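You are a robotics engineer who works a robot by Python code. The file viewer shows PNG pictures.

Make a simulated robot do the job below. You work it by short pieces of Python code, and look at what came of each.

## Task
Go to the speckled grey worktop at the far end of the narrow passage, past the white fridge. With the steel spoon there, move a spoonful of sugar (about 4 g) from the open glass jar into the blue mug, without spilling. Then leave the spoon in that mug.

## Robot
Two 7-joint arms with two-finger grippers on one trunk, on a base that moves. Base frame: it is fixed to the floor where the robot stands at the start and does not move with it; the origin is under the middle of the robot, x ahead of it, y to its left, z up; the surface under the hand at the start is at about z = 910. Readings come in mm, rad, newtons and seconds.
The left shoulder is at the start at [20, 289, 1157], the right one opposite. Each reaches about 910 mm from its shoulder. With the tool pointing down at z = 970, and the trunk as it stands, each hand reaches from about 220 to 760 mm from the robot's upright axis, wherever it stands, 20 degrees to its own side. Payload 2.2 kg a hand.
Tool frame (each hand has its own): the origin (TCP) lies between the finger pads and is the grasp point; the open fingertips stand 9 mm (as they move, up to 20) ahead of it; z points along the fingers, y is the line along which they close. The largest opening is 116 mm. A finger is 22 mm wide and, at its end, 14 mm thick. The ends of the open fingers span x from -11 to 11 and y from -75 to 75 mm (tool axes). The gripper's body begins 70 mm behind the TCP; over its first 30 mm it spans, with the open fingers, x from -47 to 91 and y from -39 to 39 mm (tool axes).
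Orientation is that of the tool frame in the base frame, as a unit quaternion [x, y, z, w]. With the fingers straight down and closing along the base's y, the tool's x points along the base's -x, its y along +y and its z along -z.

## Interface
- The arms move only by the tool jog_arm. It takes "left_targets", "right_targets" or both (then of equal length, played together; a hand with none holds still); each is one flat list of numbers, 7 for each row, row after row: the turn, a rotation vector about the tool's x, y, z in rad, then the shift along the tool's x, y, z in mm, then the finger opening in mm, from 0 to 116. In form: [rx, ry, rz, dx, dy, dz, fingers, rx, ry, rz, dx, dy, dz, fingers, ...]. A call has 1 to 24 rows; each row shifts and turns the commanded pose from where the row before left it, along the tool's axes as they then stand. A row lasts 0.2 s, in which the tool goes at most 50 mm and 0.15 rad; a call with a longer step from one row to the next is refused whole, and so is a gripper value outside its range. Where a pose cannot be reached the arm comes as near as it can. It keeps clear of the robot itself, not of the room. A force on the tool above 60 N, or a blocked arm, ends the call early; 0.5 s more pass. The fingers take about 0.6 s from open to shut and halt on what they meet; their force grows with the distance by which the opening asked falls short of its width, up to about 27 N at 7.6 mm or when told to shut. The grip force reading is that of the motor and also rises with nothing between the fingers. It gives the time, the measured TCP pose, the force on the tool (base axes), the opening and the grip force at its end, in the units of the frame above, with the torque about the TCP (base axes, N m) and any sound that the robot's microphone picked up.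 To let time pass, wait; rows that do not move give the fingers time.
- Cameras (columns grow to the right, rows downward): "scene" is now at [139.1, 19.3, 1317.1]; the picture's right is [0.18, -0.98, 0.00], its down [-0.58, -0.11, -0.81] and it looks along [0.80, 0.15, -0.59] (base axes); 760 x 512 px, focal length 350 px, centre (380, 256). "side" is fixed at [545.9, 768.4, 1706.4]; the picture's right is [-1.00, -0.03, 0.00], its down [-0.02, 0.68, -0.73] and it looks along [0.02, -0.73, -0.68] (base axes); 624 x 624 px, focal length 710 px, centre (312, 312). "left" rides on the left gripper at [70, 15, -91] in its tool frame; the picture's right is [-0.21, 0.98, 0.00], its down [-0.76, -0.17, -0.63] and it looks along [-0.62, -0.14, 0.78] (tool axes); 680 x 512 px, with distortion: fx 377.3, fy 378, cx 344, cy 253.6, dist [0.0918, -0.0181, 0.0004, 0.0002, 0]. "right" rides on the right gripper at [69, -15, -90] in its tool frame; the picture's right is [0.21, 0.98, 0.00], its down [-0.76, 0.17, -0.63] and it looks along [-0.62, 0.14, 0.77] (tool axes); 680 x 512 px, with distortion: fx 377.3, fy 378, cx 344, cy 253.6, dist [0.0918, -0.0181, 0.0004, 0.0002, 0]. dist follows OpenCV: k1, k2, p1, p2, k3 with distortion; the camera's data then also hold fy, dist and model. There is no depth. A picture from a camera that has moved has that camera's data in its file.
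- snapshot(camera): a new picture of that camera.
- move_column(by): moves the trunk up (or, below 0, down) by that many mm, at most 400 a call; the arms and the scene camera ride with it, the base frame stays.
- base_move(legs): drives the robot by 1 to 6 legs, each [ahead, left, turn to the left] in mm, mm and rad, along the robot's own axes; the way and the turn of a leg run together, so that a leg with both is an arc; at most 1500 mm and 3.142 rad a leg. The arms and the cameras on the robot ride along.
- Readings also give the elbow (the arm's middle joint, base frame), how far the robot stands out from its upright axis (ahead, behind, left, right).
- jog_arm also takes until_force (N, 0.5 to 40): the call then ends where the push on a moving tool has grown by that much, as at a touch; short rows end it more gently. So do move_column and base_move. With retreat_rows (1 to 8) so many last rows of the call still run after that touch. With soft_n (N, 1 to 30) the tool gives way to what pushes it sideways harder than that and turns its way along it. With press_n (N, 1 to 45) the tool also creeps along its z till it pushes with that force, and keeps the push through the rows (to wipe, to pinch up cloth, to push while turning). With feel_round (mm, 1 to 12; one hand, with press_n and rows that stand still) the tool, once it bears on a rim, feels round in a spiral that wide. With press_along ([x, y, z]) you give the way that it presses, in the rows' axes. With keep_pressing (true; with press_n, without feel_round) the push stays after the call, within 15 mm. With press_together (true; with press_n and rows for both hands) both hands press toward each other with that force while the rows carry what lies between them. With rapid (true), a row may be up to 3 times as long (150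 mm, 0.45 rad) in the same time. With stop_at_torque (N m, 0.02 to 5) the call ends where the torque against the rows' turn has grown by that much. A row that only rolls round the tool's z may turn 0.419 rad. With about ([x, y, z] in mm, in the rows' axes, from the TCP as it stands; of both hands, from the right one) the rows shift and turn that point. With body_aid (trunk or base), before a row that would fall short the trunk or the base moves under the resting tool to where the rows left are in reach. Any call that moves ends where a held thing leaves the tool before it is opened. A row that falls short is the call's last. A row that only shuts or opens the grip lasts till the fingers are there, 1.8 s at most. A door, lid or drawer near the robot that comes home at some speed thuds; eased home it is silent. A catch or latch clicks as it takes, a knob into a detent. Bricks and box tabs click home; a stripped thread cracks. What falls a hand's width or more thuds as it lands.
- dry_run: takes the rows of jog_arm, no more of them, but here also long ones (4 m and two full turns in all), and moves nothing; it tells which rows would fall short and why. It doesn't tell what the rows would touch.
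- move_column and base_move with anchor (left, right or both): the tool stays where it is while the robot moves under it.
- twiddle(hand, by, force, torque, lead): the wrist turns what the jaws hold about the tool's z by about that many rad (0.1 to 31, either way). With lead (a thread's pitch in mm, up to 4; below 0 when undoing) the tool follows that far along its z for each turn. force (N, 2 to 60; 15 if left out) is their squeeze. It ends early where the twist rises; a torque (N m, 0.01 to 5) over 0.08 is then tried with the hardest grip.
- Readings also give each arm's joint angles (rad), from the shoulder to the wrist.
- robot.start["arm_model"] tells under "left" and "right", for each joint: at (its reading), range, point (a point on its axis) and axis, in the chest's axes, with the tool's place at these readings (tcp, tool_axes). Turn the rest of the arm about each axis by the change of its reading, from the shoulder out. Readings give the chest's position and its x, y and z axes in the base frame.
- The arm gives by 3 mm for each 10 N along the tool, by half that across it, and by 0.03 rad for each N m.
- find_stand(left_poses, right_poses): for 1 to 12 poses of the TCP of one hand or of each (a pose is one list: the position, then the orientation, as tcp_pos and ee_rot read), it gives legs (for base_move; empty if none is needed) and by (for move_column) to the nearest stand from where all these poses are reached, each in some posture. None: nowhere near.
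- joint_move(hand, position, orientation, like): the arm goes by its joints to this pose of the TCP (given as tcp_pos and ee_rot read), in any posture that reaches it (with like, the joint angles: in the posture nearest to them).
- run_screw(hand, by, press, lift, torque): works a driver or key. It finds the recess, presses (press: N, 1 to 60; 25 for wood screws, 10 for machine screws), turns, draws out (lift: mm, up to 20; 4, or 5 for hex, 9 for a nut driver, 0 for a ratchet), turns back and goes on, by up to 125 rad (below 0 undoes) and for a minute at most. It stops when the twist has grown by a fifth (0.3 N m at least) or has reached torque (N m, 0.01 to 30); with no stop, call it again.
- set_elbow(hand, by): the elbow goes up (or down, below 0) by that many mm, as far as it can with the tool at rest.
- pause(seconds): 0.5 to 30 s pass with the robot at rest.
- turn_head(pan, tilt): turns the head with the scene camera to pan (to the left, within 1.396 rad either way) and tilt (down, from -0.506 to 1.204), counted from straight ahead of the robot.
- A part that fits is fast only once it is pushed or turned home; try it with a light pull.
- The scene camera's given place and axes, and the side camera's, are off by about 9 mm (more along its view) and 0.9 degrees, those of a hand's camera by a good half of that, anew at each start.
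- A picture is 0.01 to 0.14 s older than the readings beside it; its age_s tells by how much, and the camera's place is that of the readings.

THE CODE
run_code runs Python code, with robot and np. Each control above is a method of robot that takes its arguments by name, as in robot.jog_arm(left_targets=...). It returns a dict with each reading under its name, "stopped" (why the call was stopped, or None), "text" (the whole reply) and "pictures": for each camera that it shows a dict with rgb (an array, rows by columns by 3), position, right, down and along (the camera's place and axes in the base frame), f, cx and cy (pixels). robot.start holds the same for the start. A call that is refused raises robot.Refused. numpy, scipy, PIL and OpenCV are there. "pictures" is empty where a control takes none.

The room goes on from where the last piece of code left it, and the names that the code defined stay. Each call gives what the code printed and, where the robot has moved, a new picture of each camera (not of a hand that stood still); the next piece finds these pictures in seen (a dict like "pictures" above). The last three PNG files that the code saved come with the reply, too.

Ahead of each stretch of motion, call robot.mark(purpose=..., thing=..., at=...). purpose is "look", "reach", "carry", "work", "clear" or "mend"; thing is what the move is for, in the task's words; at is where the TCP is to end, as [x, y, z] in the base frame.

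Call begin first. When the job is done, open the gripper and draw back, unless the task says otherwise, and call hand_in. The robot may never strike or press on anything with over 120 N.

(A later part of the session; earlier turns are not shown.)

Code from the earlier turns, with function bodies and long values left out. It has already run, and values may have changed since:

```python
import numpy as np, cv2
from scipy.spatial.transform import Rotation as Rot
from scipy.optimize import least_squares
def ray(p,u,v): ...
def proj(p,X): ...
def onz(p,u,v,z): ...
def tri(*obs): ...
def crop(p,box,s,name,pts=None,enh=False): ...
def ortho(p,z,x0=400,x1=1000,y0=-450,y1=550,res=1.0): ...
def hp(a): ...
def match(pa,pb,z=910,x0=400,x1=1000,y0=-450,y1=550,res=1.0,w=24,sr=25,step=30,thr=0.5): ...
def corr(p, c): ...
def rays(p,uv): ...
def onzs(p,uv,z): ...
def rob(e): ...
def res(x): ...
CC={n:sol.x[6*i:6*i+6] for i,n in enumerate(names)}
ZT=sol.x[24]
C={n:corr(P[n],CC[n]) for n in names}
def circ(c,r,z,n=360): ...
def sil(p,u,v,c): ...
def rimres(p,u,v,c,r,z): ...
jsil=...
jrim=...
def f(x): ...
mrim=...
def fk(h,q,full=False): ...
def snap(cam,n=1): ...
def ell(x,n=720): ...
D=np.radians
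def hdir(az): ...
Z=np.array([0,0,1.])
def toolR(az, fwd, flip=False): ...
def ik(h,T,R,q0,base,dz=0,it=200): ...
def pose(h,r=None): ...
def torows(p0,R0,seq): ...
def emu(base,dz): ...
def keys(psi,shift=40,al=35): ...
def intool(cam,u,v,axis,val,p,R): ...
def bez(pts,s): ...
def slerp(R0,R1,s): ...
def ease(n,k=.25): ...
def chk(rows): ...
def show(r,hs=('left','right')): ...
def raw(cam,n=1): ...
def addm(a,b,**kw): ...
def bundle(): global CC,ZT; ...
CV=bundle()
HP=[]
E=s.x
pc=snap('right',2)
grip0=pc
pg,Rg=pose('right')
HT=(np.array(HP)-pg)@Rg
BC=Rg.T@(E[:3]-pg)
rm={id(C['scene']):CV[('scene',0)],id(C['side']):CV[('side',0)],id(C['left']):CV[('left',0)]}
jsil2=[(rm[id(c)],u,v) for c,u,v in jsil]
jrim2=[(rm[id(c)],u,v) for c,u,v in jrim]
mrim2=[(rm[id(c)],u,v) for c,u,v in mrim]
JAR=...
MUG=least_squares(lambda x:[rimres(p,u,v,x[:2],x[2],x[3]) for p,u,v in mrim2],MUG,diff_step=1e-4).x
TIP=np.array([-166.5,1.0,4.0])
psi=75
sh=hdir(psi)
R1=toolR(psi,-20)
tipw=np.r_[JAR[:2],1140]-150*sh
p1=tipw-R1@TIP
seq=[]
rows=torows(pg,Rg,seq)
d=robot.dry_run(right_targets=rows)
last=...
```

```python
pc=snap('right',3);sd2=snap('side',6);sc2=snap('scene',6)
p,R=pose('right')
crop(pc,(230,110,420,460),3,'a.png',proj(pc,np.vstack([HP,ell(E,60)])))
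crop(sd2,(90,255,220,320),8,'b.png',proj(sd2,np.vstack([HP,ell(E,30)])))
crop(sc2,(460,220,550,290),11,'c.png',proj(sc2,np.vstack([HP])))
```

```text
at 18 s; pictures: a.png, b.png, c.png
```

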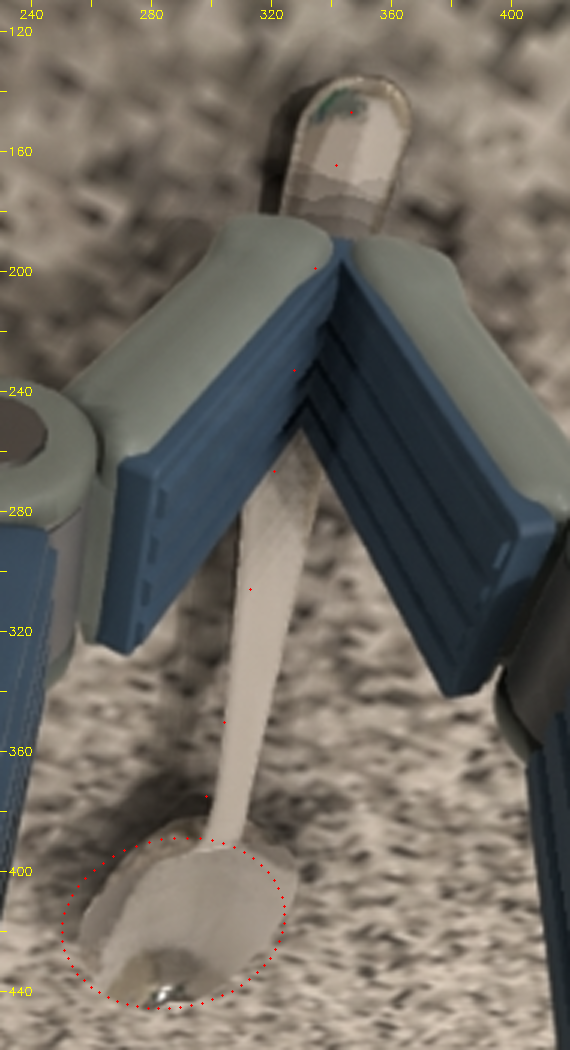

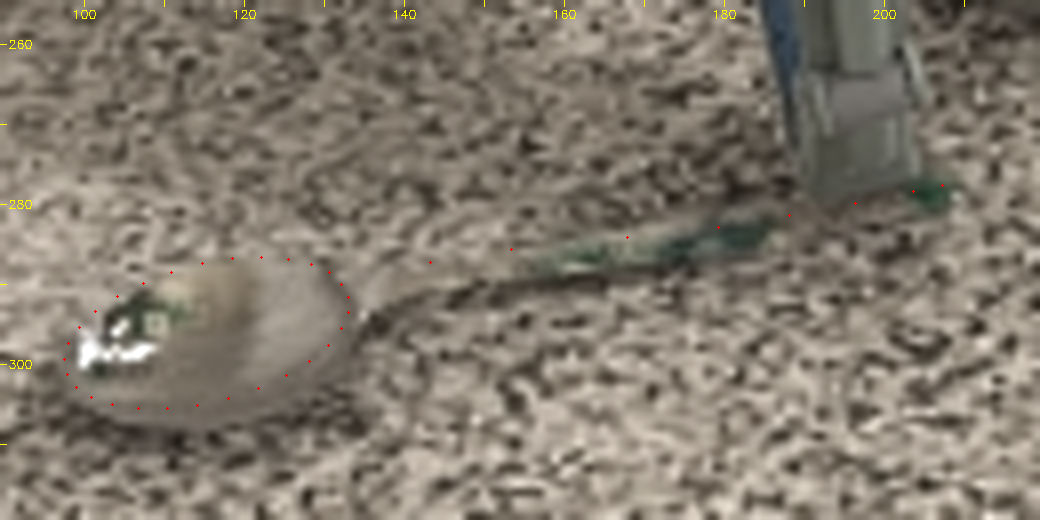

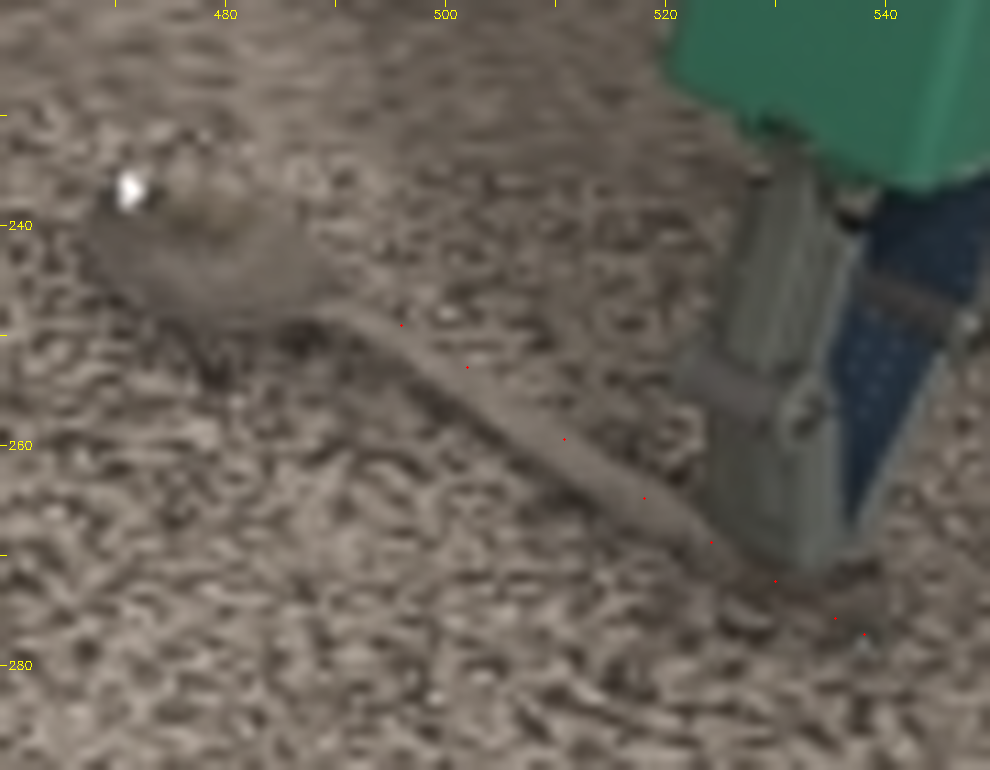

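```python
print('table in tool at grip',pg[2]-ZT)
for uv in[(324,186),(362,193)]:
    print('grip pad tip',[intool(grip0,*uv,0,x,pg,Rg) for x in(9,10,11)])
print('closed tip',[intool(pc,343,190,0,x,p,R) for x in(9,10,11)],'far',[intool(pc,330.5,252,0,x,p,R) for x in(-9,-10,-11)])
print('closed base',intool(pc,280,263,0,10,p,R),intool(pc,400,283,0,10,p,R))
crop(pc,(245,365,340,460),9,'a.png')
crop(grip0,(235,385,335,480),9,'b.png')
crop(pc,(280,120,400,260),7,'c.png')
```

```text
table in tool at grip 18.73124322344097
grip pad tip [array([ 9.  , -5.54, 18.86]), array([10.  , -5.67, 17.09]), array([11.  , -5.79, 15.32])]
grip pad tip [array([ 9.  ,  6.86, 19.09]), array([10.  ,  6.53, 17.32]), array([11.  ,  6.2 , 15.55])]
closed tip [array([ 9.  ,  1.52, 19.55]), array([10.  ,  1.3 , 17.77]), array([11.  ,  1.07, 15.99])] far [array([-9.  ,  1.24,  9.47]), array([-10.  ,   1.41,  10.71]), array([-11.  ,   1.58,  11.95])]
closed base [ 10.   -13.78 -21.18] [ 10.    15.32 -21.38]
at 18 s; pictures: a.png, b.png, c.png
```

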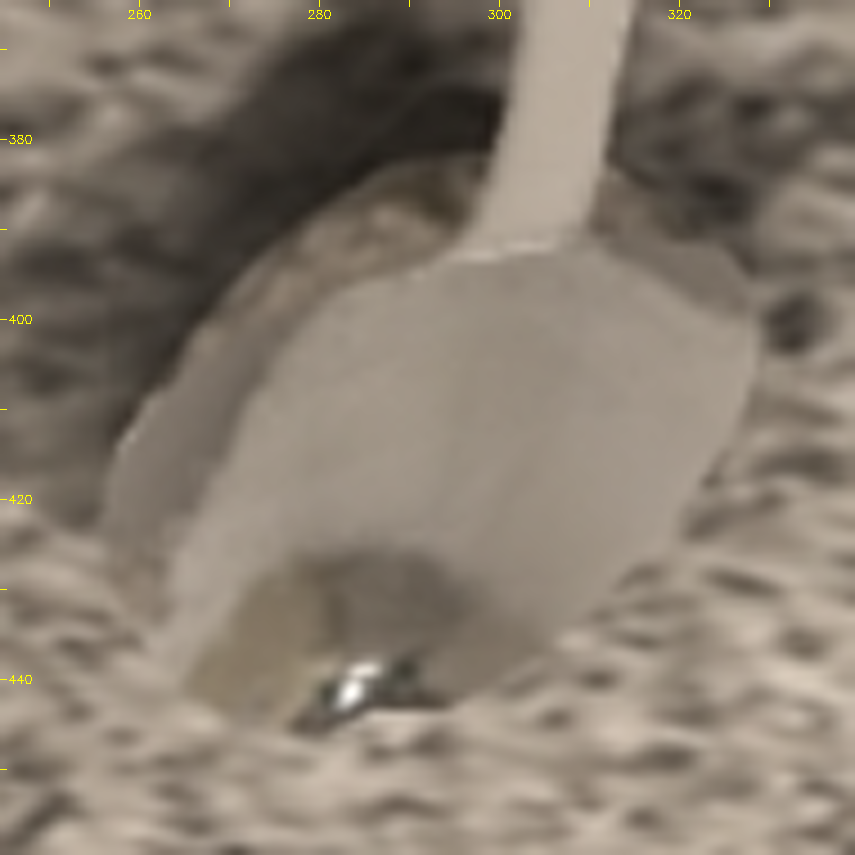

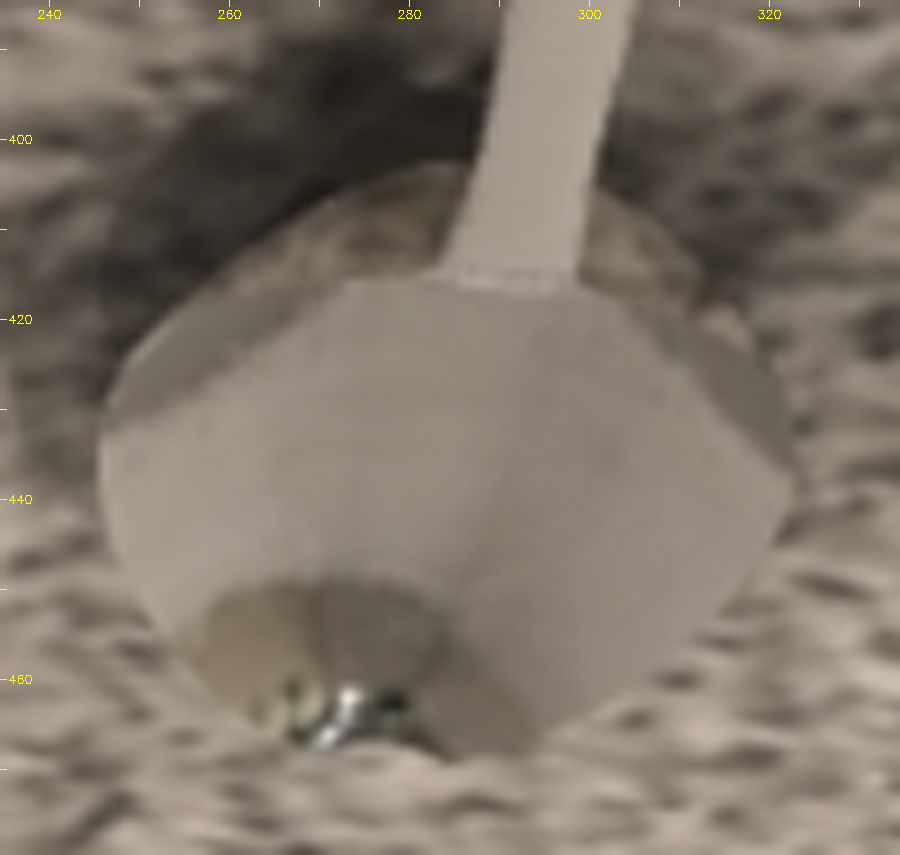

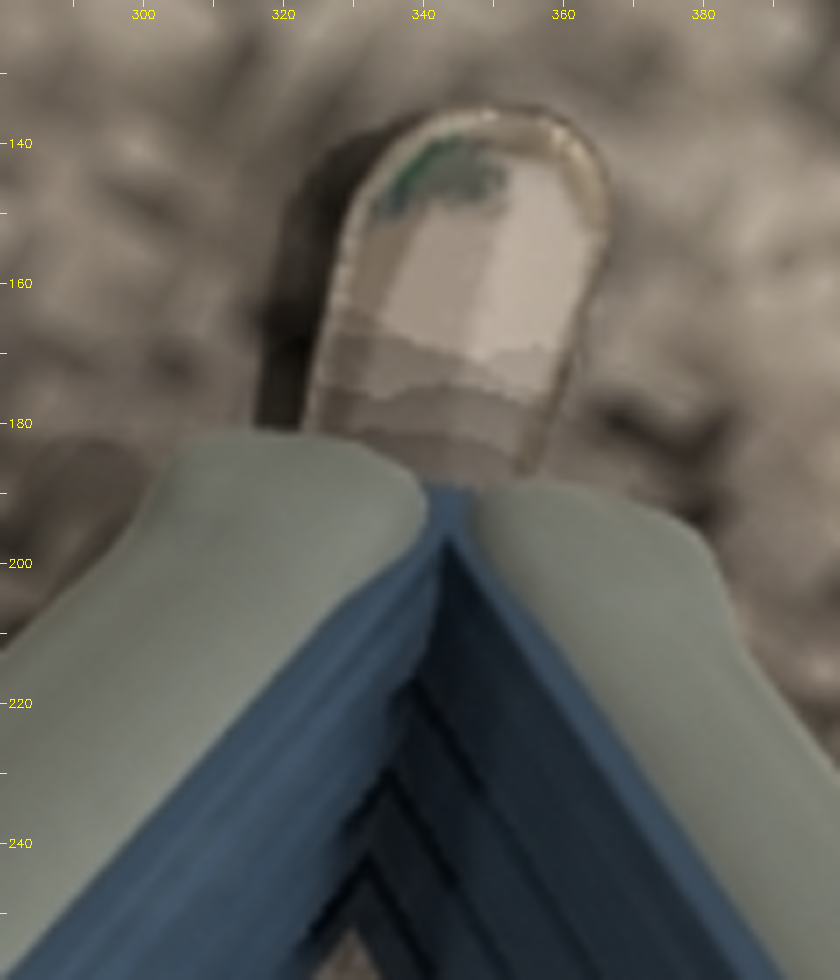

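```python
last=robot.pause(seconds=1.0);print(last['text'])
pc2=snap('right',2)
crop(pc2,(245,365,340,460),9,'a.png')
print(np.abs(pc2['rgb'][365:460,245:340].astype(float)-pc['rgb'][365:460,245:340]).mean())
```

```text
time: 18.7
left_tcp_pos: [492.6, 643.8, 1290.9]
left_ee_rot: [-0.105, 0.994, 0.0, -0.001]
left_contact_force: [1.3, -0.9, 0.5]
left_mean force: [0.14, -0.13, 0.08]
left_moment: [0.01, 0.03, 0.0]
left_width: 114.2
left_finger_force: 0.1
left_joint angles: [2.899, 0.262, 0.38, 1.506, -0.328, -1.499, 0.349]
left_elbow: [153.0, 680.1, 1495.3]
right_tcp_pos: [769.9, -141.2, 943.0]
right_ee_rot: [-0.203, 0.979, 0.002, -0.001]
right_contact_force: [-0.5, 0.3, -0.4]
right_mean force: [0.13, -0.09, -0.16]
right_moment: [0.0, -0.01, 0.03]
right_width: 0.0
right_finger_force: 22.0
right_joint angles: [2.236, 0.653, 0.124, 1.241, -0.586, -1.002, -0.325]
right_elbow: [467.2, -145.4, 1313.7]
trunk travel left (down, up): [-300.0, 190.0]
robot x, y, heading: [99.9, 288.9, 0.207]
stands out: [615.0, 306.0, 442.0, 613.0]
chest position: [103.2, 289.5, 1155.4]
chest axes: [[0.9781, 0.2082, -0.0039], [-0.2082, 0.9781, 0.0017], [0.0042, -0.0008, 1.0]]
head pan, tilt: [-0.398, 0.548]
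6.009233610341644
at 19 s; pictures: scene, side, a.png
```

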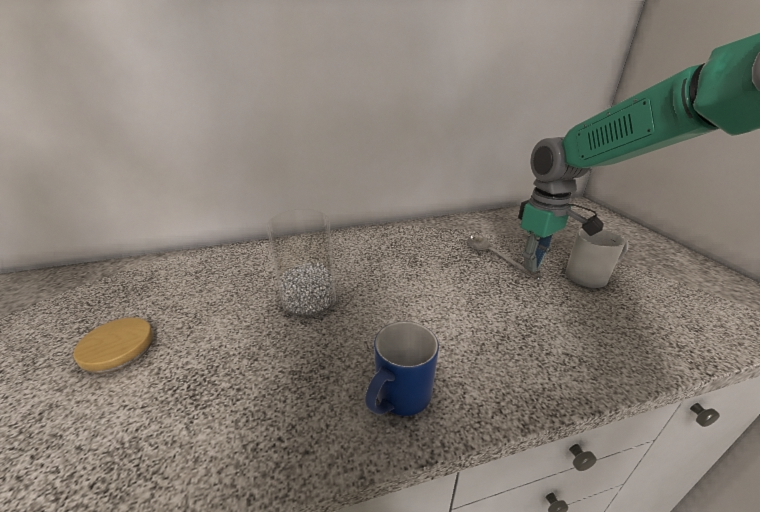

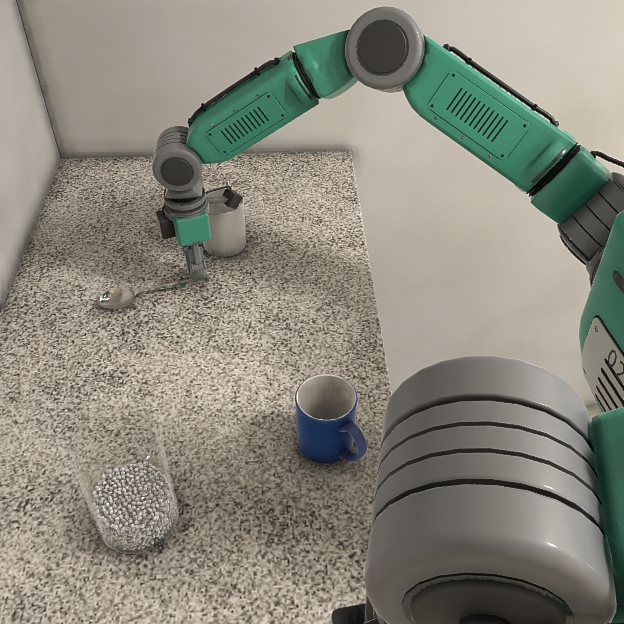

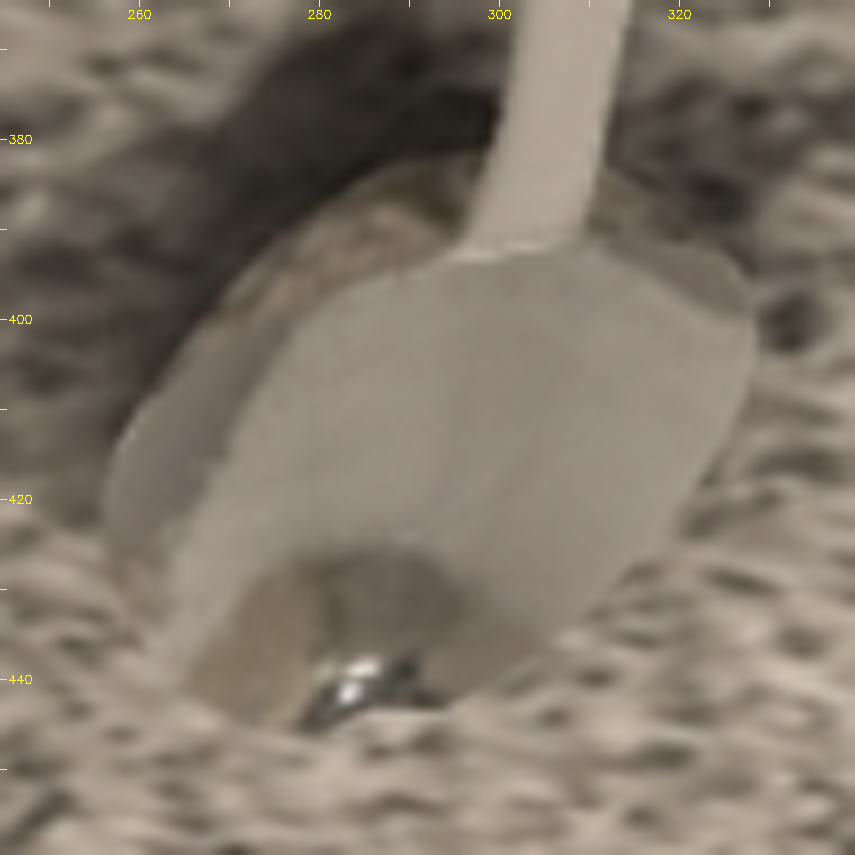

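```python
p,R=pose('right')
g=cv2.cvtColor(pc2['rgb'],cv2.COLOR_RGB2GRAY)
crop(pc2,(285,250,355,400),7,'a.png')
sdn=CV[('side',0)];scn=CV[('scene',0)]
print('edge side',[onz(sdn,u,v,ZT) for u,v in[(352,152),(367.5,245),(383,340),(398,430),(428,620)]])
crop(sdn,(345,200,405,340),7,'b.png')
crop(CV[('right',0)],(100,0,400,60),4,'c.png')
```

```text
edge side [array([ 500.27, -570.21,  912.37]), array([ 476.01, -248.79,  912.37]), array([458.44,  -9.16, 912.37]), array([445.27, 164.4 , 912.37]), array([427.31, 425.73, 912.37])]
at 19 s; pictures: a.png, b.png, c.png
```

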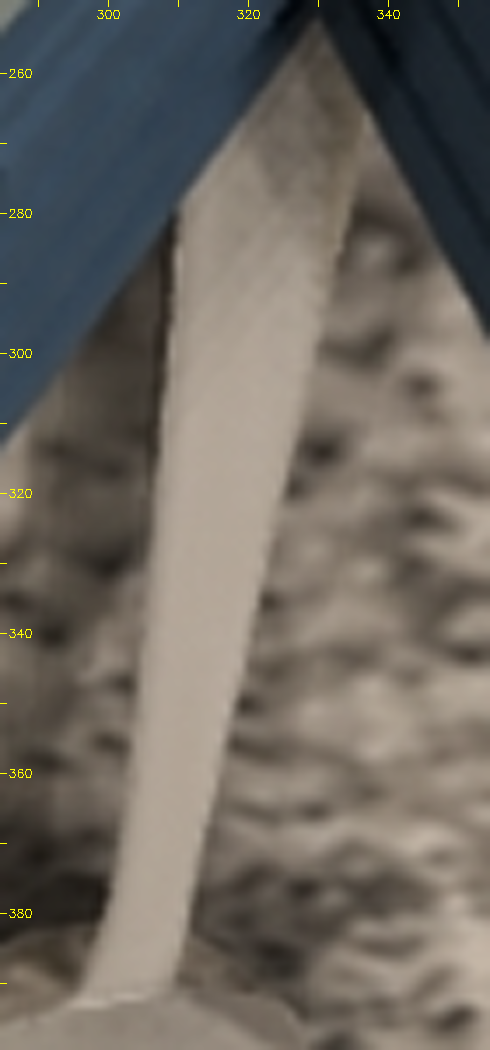

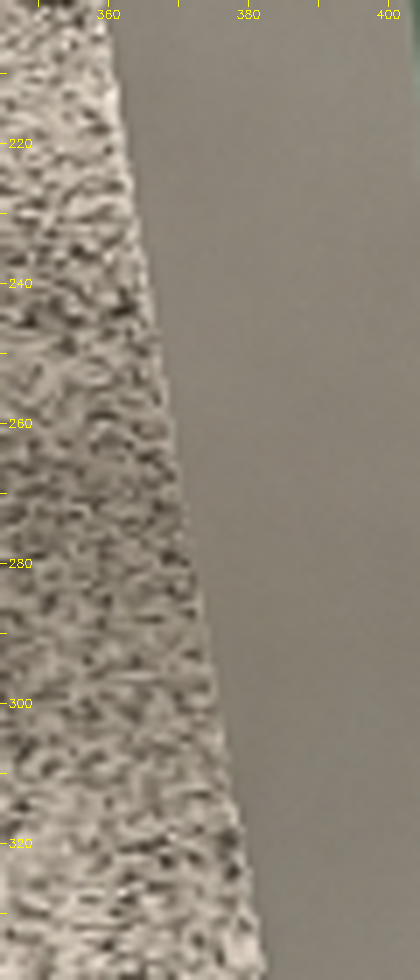

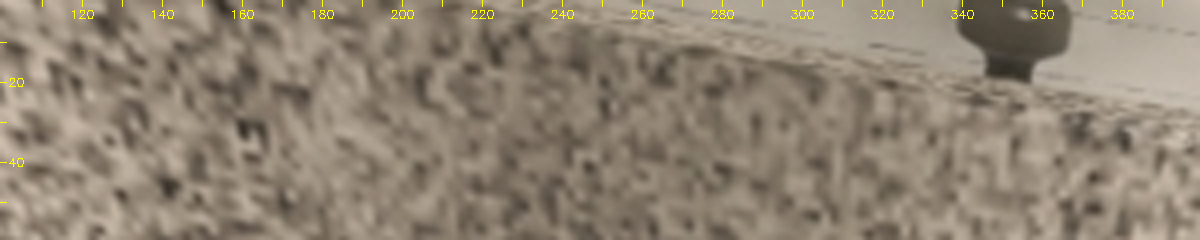

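```python
END=onz(pc2,350,135.5,ZT+2)
prof=lambda s:np.interp(s,[0,10,22,36,52,71,94,111,127],[2,2.2,3,4.3,6.3,9.8,14.8,16.4,13.8])
for v,a,b in[(300,307.5,330),(320,306.3,324.7),(340,304.8,320),(360,303.3,315.7),(380,300,311.5)]:
    h=8
    for _ in range(8):
        X=onz(pc2,(a+b)/2,v,ZT+h);s=np.linalg.norm((X-END)[:2]);h=prof(s)
    w=abs((onz(pc2,a,v,ZT+h)-onz(pc2,b,v,ZT+h))@hdir(114))
    print(v,X,round(s,1),round(w,1),np.degrees(np.arctan2(*(X-END)[1::-1])))
print(END)
az=25.3;th=12;R1=toolR(az,th)
mid=END+80*hdir(az);mid[2]=ZT
# lowest corner (x=+9,z=18.7) on the worktop, pad middle over the 80 mm mark
hz=9*np.sin(D(th))+18.7*np.cos(D(th))
pA=mid-10*np.sin(D(th))*hdir(az)+hz*Z;print(pA)
azE=8;eE=np.array([457.5+0.0735*195,-195,ZT]);pE=eE+(80-42)*hdir(azE)+hz*Z
pG=eE-20*hdir(azE)+6*Z
seq=[(pA,R1,8),(pA+20*Z,R1,8),(pE+20*Z,toolR(azE,th),8),(pE,toolR(azE,th),8),(pG+15*Z,toolR(azE,5),30),(pG,toolR(azE,5),30),(pG+100*Z,toolR(azE,5),0),(np.array([696,13,1200.]),toolR(75,-15),0)]
print(robot.dry_run(right_targets=torows(p,R,seq))['text'])
```

```text
300 [ 809.82 -120.4   921.65] 68.2 9.1 25.533116142508266
320 [ 818.91 -115.9   923.76] 78.3 7.7 25.641322842331252
340 [ 828.39 -111.13  926.07] 88.9 6.5 25.767494226148877
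360 [ 839.17 -105.53  927.83] 101.1 5.5 25.966327471929024
380 [853.65 -98.3  927.75] 117.3 5.4 26.043732262541738
[ 748.31 -149.79  914.37]
[ 818.75 -116.48  932.53]
every row is in reach
at 19 s; pictures: scene, side
```

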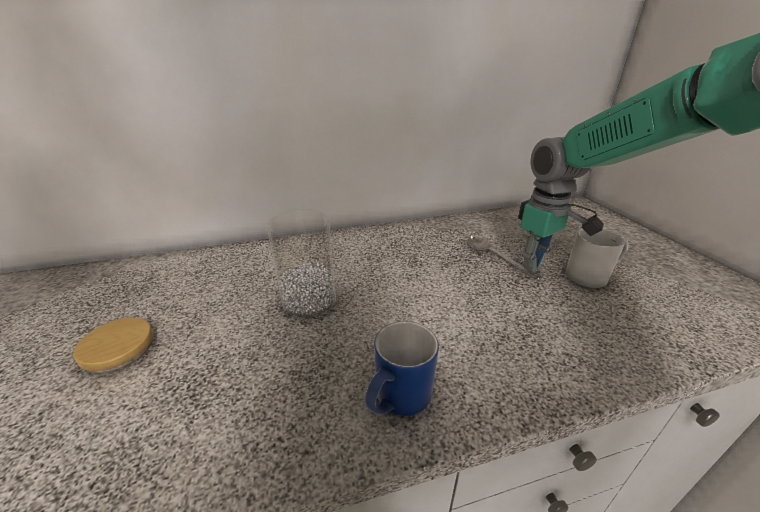

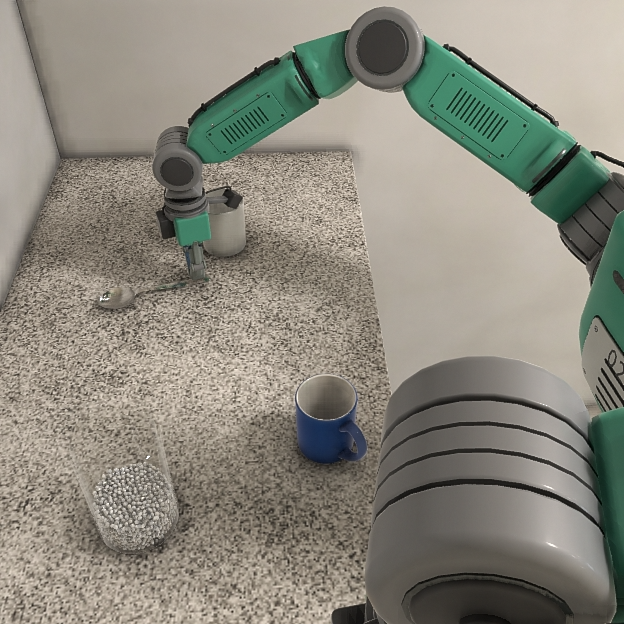

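```python
az=25.7;R1=toolR(az,th)
mid=END+78*hdir(az);mid[2]=ZT
pA=mid-10*np.sin(D(th))*hdir(az)+(hz-0.2)*Z-0.6*hdir(az+90)
seq=[(bez([p,p+12*Z,pA+22*Z,pA],s),slerp(R,R1,min(1,1.2*s)),24) for s in ease(10,.35)]
rows=torows(p,R,seq);print(chk(rows))
robot.mark(purpose="mend",thing="steel spoon that slipped: take it by its arch",at=[float(x) for x in pA])
last=robot.jog_arm(right_targets=rows);show(last,['right']);print(pA)
```

```text
(10, np.float64(0.036), np.float64(11.0))
stopped None t 21.1
right [815.4, -116.7, 934.2] [-0.22, 0.97, 0.024, 0.104] F [-0.4, 0.3, 0.6] M [0.0, 0.03, 0.01] w 22.1 0.1 q [2.18, 0.679, 0.206, 1.213, -0.567, -0.81, -0.377]
[ 816.98 -117.4   932.33]
at 21 s; pictures: scene, right, side
```

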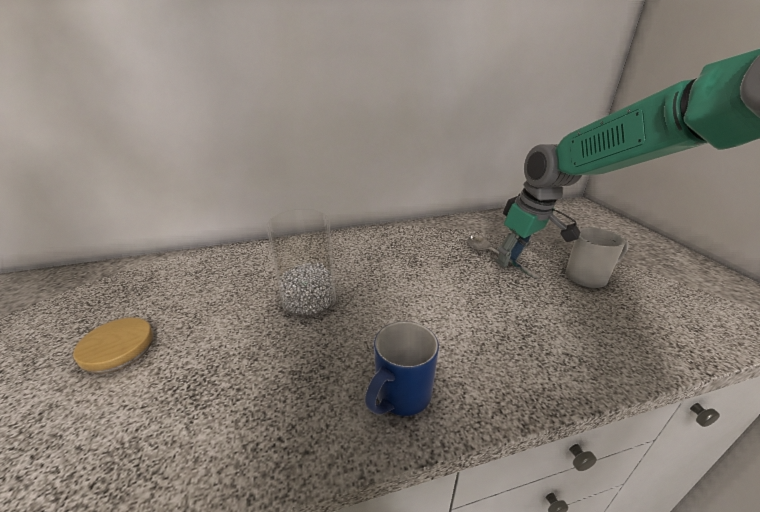

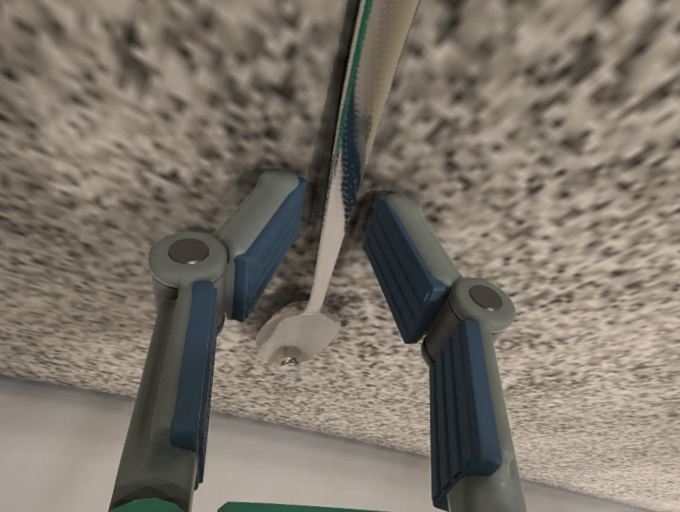

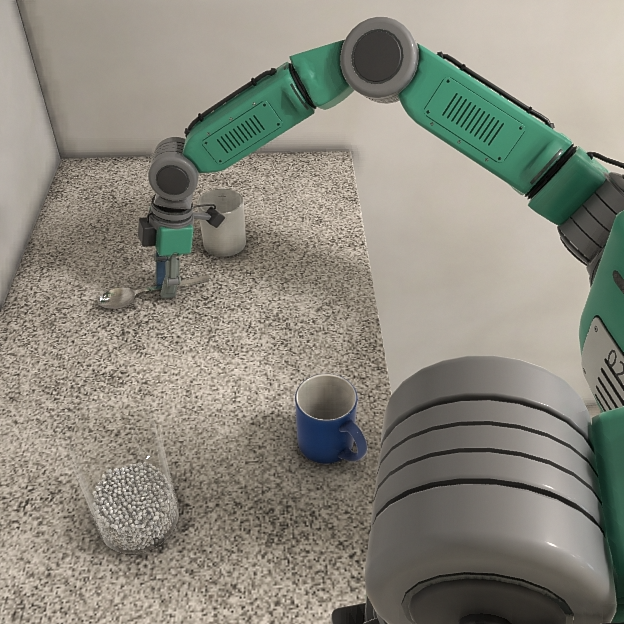

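```python
p,R=pose('right')
seq=[(p+[0.5,0,-1.4],R,18),(p+[0.8,0,-2.1],R,10),(p+[0.8,0,-2.1],R,0),(p+[0.8,0,-2.1],R,0)]
last=robot.jog_arm(right_targets=torows(p,R,seq));show(last,['right'])
gripA=snap('right',2);crop(gripA,(230,120,450,380),4,'a.png')
```

```text
stopped None t 23.6
right [817.1, -117.9, 929.7] [-0.22, 0.97, 0.025, 0.104] F [-0.7, -0.4, -0.3] M [0.01, -0.01, 0.0] w 0.2 20.7 q [2.169, 0.679, 0.213, 1.201, -0.562, -0.813, -0.382]
at 24 s; pictures: scene, right, side, a.png
```

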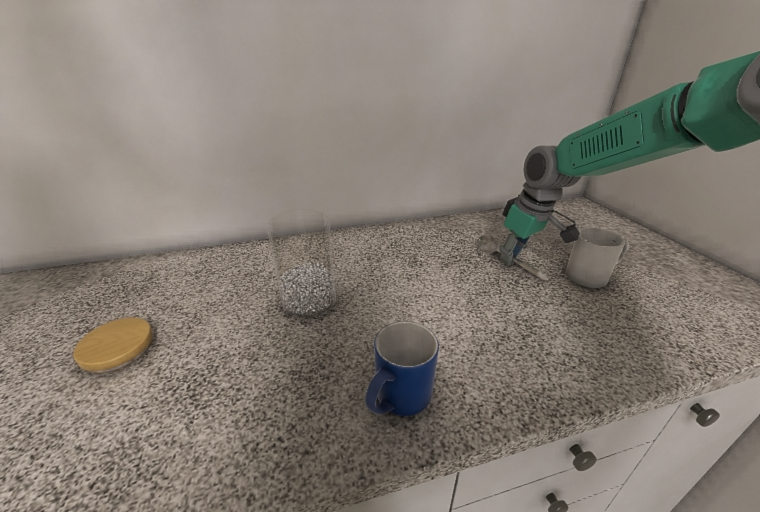

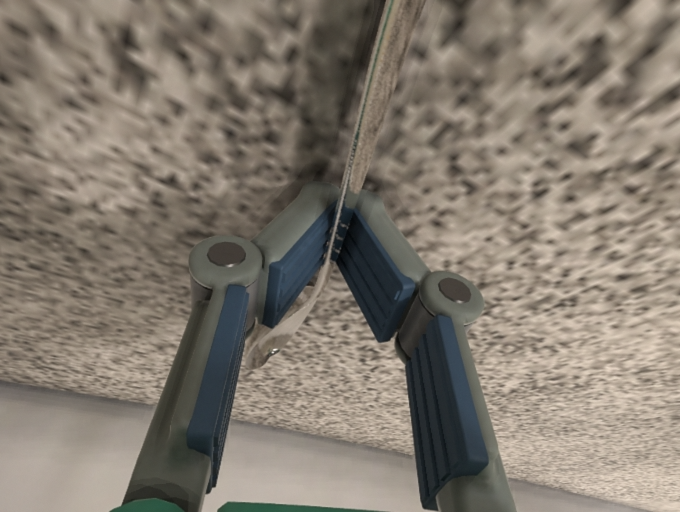

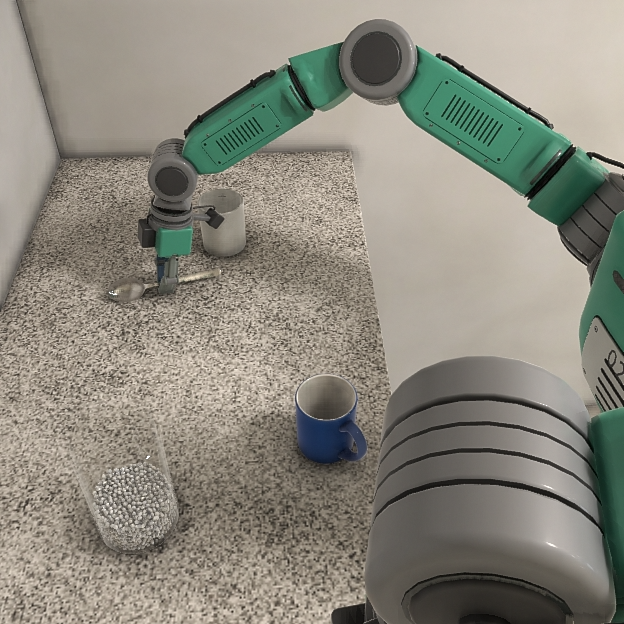

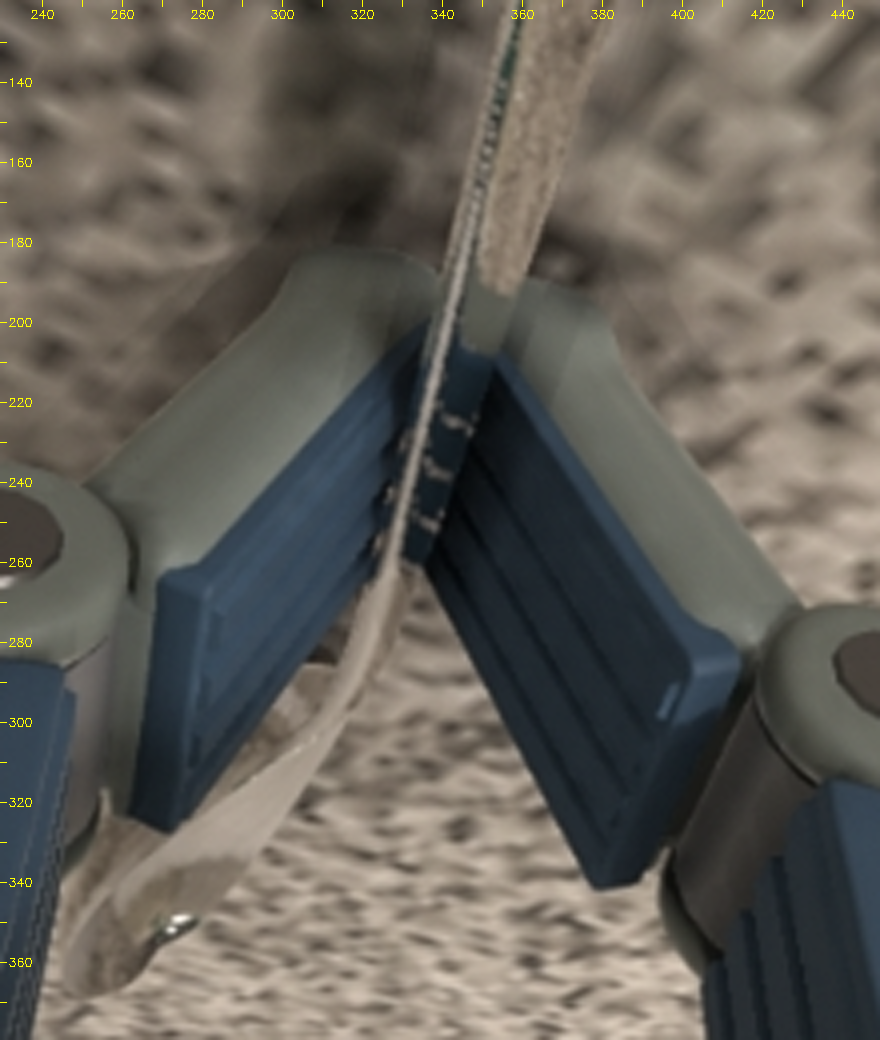

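```python
p,R=pose('right')
sdA=snap('side',5);scA=snap('scene',5)
crop(sdA,(95,255,235,320),7,'a.png');crop(scA,(465,220,560,295),10,'b.png')
def sideR(psi,phi=0,roll=0):
    # spoon points to azimuth psi, phi below level; tool points to the spoon's left, tool y up
    s=np.cos(D(phi))*hdir(psi)-np.sin(D(phi))*Z;z=hdir(psi+90);x=-s
    return Rot.from_rotvec(s*D(roll)).as_matrix()@np.c_[x,np.cross(z,x),z]
print(sideR(0))
base=(99.9,288.9,0.207)
for ye in(40,-20,-80,-140):
  for azE in(-16,-26):
    eE=np.array([457.5-0.0735*ye,ye,ZT]);s=hdir(azE);Rs=sideR(azE)
    pE=eE+48*s+18*Z;pinch=eE-32*s;pG=pinch-14*Rs[:,2]
    psi=18;sh=hdir(psi);G1=np.r_[JAR[:2],ZT+125]-30*sh
    seq=[(p+10*Z,R,0),(pE+10*Z,toolR(azE,12),0),(pE+50*Z-30*s,toolR(azE,12),30),(pG-40*Rs[:,2]+40*Z-20*s,sideR(azE,0,-45),30),(pG-30*Rs[:,2],Rs,30),(pG,Rs,0),(pG+170*Z+40*s,Rs,0),
     (G1-190*sh+150*Z,sideR(psi,40),0),(G1-80*sh+45*Z,sideR(psi,40),0),(G1-220*sh+120*Z,sideR(psi,0),0),(np.r_[MUG[:2],1030]-140*sh,sideR(psi,0),0),(np.r_[MUG[:2],1055]-60*sh,sideR(psi,55),0)]
    print(ye,azE,robot.dry_run(right_targets=torows(p,R,seq))['text'])
    q=last['right_joint angles']
    if azE==-16:
      for i,(T,RR,_) in enumerate(seq):
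        q,e,pts=ik('right',T,RR,q,base)
        if i in(1,5) or ye==-20:print('   ',i,q,round(e,1),pts[3].round(),pts[5].round())
```

```text
[[-1.  0.  0.]
 [ 0.  0.  1.]
 [ 0.  1.  0.]]
40 -16 right hand would fall short: row 3, 4, 5, 6, 7 (row 3: joint 4 at its end (1 is at the shoulder); short by 45.0 mm and 0.0 rad; another posture of the arm reaches the last pose; with body_aid the robot looks for a place from which the rows are in reach)
    1 [ 2.67 -0.03 -0.13  2.5  -0.42  0.01  0.82] 0.0 [ 365.   56. 1467.] [ 459.   39. 1143.]
    5 [ 2.25  1.13 -0.42  2.28  0.99 -1.16 -1.8 ] 0.0 [ 375. -292. 1225.] [ 363. -164.  912.]
40 -26 right hand would fall short: row 3, 4, 5, 6, 7, 8 (row 3: joint 4 at its end (1 is at the shoulder); short by 45.0 mm and 0.0 rad; another posture of the arm reaches the last pose; with body_aid the robot looks for a place from which the rows are in reach)
-20 -16 right hand would fall short: row 3, 4, 5 (row 3: joint 4 at its end (1 is at the shoulder); short by 37.0 mm and 0.0 rad; another posture of the arm reaches the last pose; with body_aid the robot looks for a place from which the rows are in reach)
    0 [ 2.15  0.7   0.27  1.18 -0.63 -0.85 -0.35] 0.0 [ 474. -162. 1288.] [ 778. -138. 1143.]
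    1 [ 2.68  0.1  -0.3   2.48 -0.56  0.02  0.74] 0.0 [ 371.    3. 1467.] [ 464.  -21. 1143.]
    2 [ 2.87  0.08 -0.28  2.51 -0.46 -0.09  0.65] 32.1 [ 309.   -3. 1497.] [ 453.  -15. 1192.]
    3 [ 2.37  0.27 -1.03  2.51  1.23 -1.25 -1.83] 0.1 [ 449.  -61. 1392.] [ 354. -199. 1099.]
    4 [ 2.32  1.06 -0.68  2.11  0.89 -1.44 -1.72] 0.0 [ 376. -285. 1248.] [ 359. -253.  912.]
    5 [ 2.3   1.07 -0.59  2.16  0.93 -1.36 -1.73] 0.0 [ 380. -284. 1244.] [ 367. -224.  912.]
    6 [ 2.66  0.55 -0.9   2.31  1.05 -1.69 -1.5 ] 0.0 [ 372. -168. 1411.] [ 405. -235. 1082.]
    7 [ 2.27  0.88  0.74  1.92  0.62 -0.93  0.23] 0.0 [ 435. -210. 1299.] [ 629.   43. 1187.]
    8 [ 1.82  0.69  0.96  1.46  0.5  -1.08  0.22] 0.0 [ 509. -139. 1212.] [ 734.   77. 1082.]
    9 [ 1.92  1.07  1.15  2.03  0.28 -0.78 -0.25] 0.0 [ 429. -252. 1212.] [ 601.   34. 1157.]
    10 [ 1.72  1.46  0.96  2.35  0.02 -0.8  -0.47] 0.0 [ 320. -328. 1148.] [ 477.  -54. 1030.]
    11 [ 1.81  1.26  0.98  2.15  0.18 -0.84  0.5 ] 0.0 [ 381. -295. 1171.] [ 553.  -29. 1055.]
-20 -26 right hand would fall short: row 3, 4, 5, 6, 7 (row 3: joint 4 at its end (1 is at the shoulder); short by 37.0 mm and 0.0 rad; another posture of the arm reaches the last pose; with body_aid the robot looks for a place from which the rows are in reach)
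-80 -16 right hand would fall short: row 3, 4 (row 3: joint 4 at its end (1 is at the shoulder); short by 6.0 mm and 0.0 rad; another posture of the arm reaches the last pose; with body_aid the robot looks for a place from which the rows are in reach)
    1 [ 2.71  0.24 -0.45  2.43 -0.61 -0.02  0.59] 0.0 [ 365.  -55. 1464.] [ 468.  -81. 1143.]
    5 [ 2.35  1.07 -0.71  2.02  0.86 -1.5  -1.65] 0.0 [ 372. -287. 1250.] [ 371. -284.  912.]
-80 -26 right hand would fall short: row 3, 4, 5 (row 3: joint 4 at its end (1 is at the shoulder); short by 6.0 mm and 0.0 rad; another posture of the arm reaches the last pose; with body_aid the robot looks for a place from which the rows are in reach)
-140 -16 every row is in reach
    1 [ 2.76  0.37 -0.59  2.35 -0.43 -0.08  0.22] 0.0 [ 352. -106. 1457.] [ 472. -141. 1143.]
    5 [ 2.39  1.1  -0.8   1.85  0.81 -1.63 -1.55] 0.0 [ 360. -296. 1246.] [ 376. -344.  912.]
-140 -26 every row is in reach
at 24 s; pictures: scene, side, a.png, b.png
```

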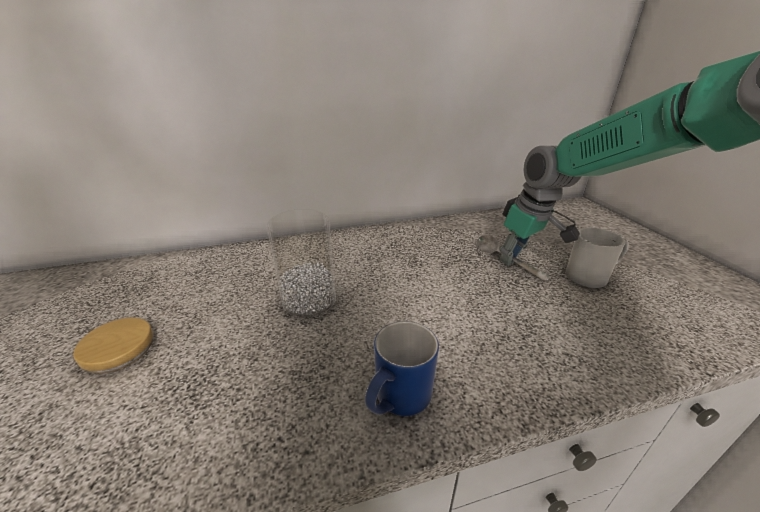

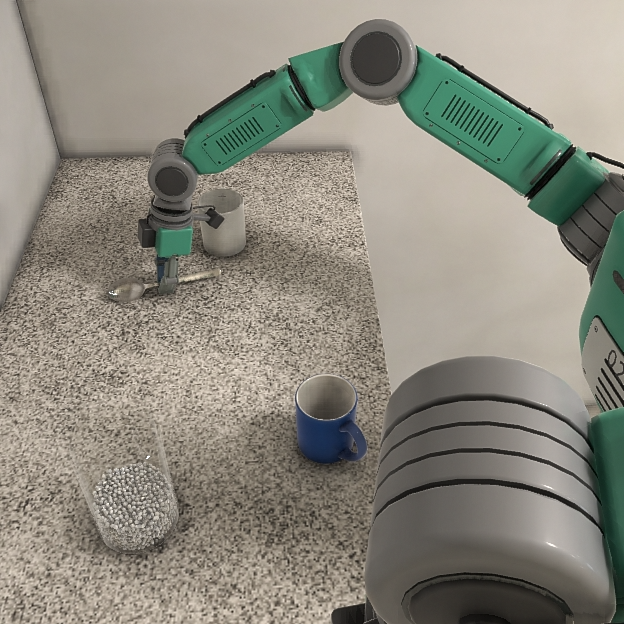

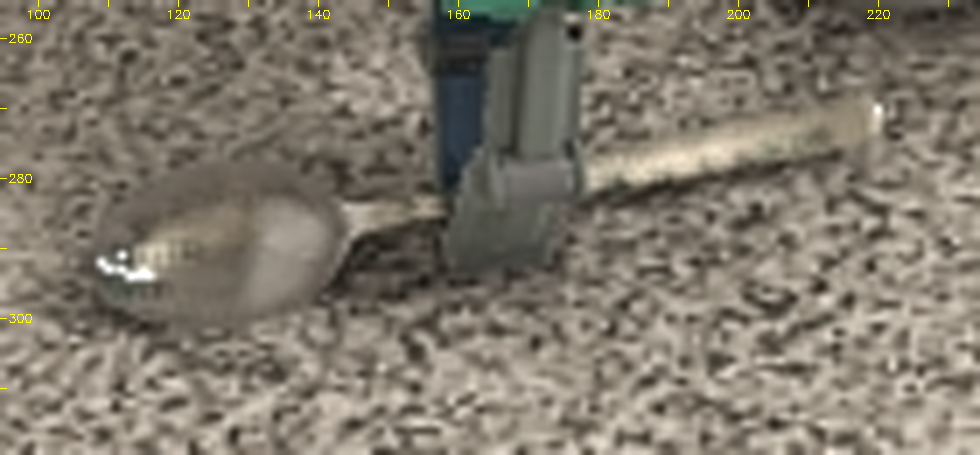

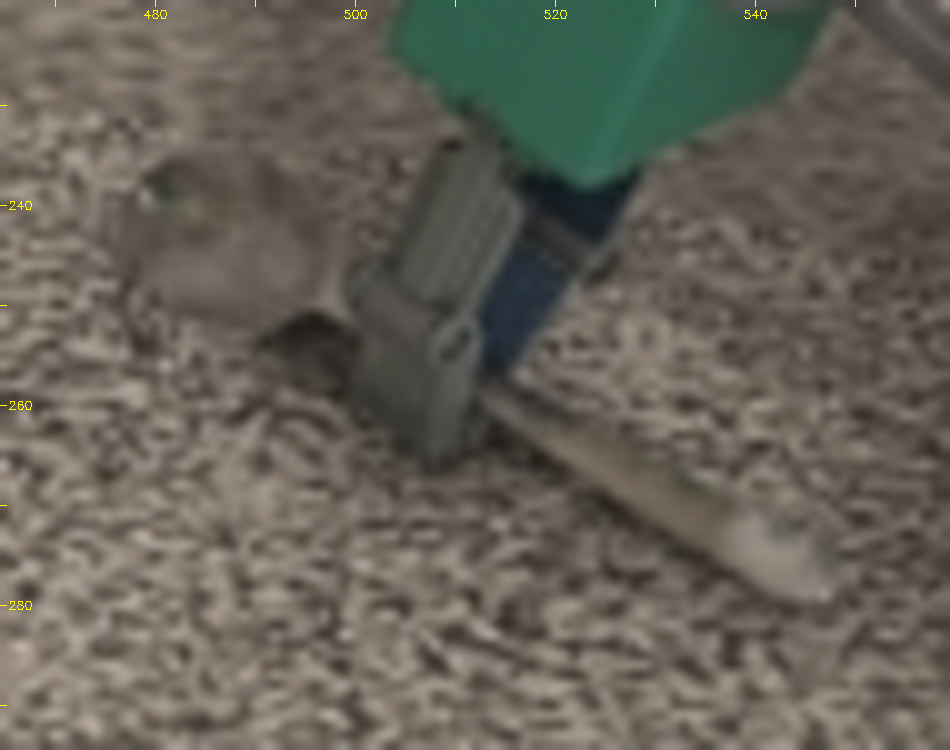

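```python
print('end',tri((sdA,220.5,272),(scA,546,278)),'tip',tri((sdA,108,291),(scA,477,238)),'neck',tri((sdA,144,286),(scA,497.5,248)))
pA_,RA_=p,R
seq=[(bez([p,p+13*Z,p+[-25,-2,13]],s),R,0) for s in ease(8,.4)]
rows=torows(p,R,seq);print(chk(rows))
robot.mark(purpose="carry",thing="steel spoon, to the worktop's front edge for a grip at its end",at=[513,-157,930])
last=robot.jog_arm(right_targets=rows);show(last,['right'])
```

```text
end (array([ 727.86, -146.  ,  929.67]), [0.1, 0.1]) tip (array([903.65, -84.68, 933.16]), [2.8, 2.8]) neck (array([ 849.65, -106.11,  931.34]), [0.9, 0.9])
(8, np.float64(0.0), np.float64(6.3))
stopped None t 25.7
right [790.3, -119.5, 944.8] [-0.22, 0.97, 0.025, 0.104] F [0.2, 0.3, -0.1] M [-0.01, 0.04, 0.02] w 0.2 21.3 q [2.283, 0.698, 0.143, 1.34, -0.593, -0.775, -0.344]
at 26 s; pictures: scene, right, side
```

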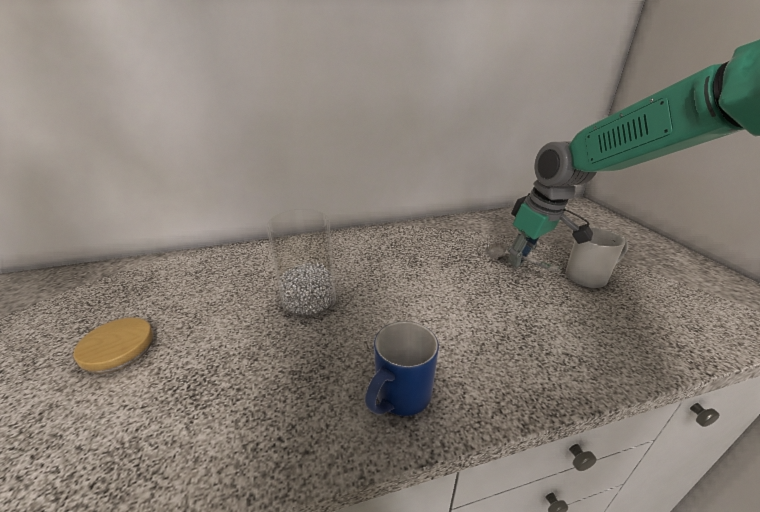

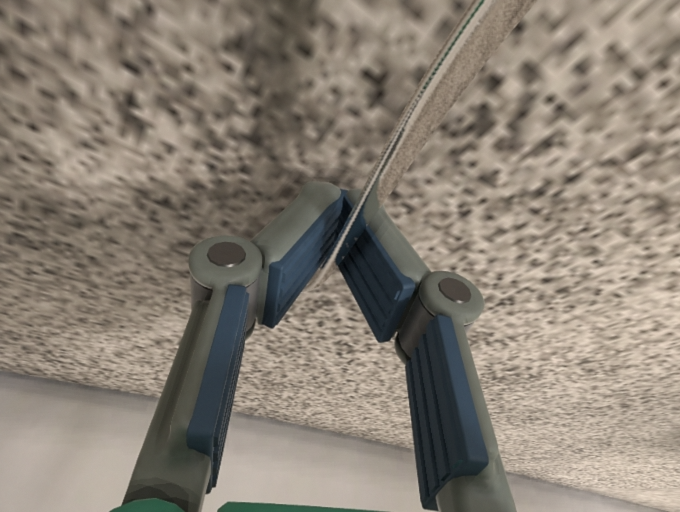

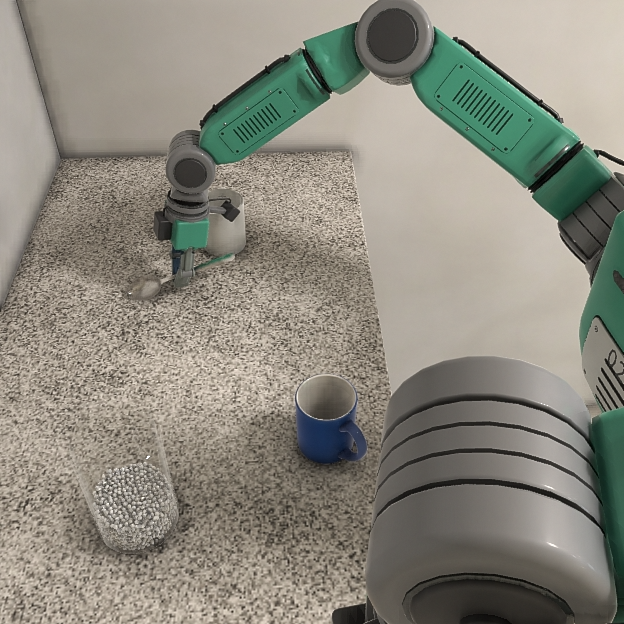

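```python
p,R=pose('right')
ye=-135;eE=np.array([457.5-0.0735*ye,ye,ZT]);azE=-19
pE=eE+47*hdir(azE);pE[2]=933
RE=toolR(-14,12)
seq=[]
for s in ease(24,.25):
    q=bez([p,[690,-125,936],[615,-185,935],pE],s);seq.append((q,slerp(R,RE,min(1,s*1.1)),0))
rows=torows(p,R,seq);print(chk(rows),pE)
d=robot.dry_run(right_targets=rows);print(d['text'])
if 'every row' in d['text']:
    last=robot.jog_arm(right_targets=rows);show(last,['right'])
```

```text
(24, np.float64(0.04), np.float64(15.0)) [ 511.86 -150.3   933.  ]
every row is in reach
stopped None t 30.8
right [513.4, -150.0, 931.9] [0.121, 0.987, -0.014, 0.105] F [-0.8, 0.4, -0.3] M [-0.02, 0.02, -0.01] w 0.2 20.6 q [2.754, 0.387, -0.597, 2.354, -0.543, -0.051, 0.288]
at 31 s; pictures: scene, right, side
```

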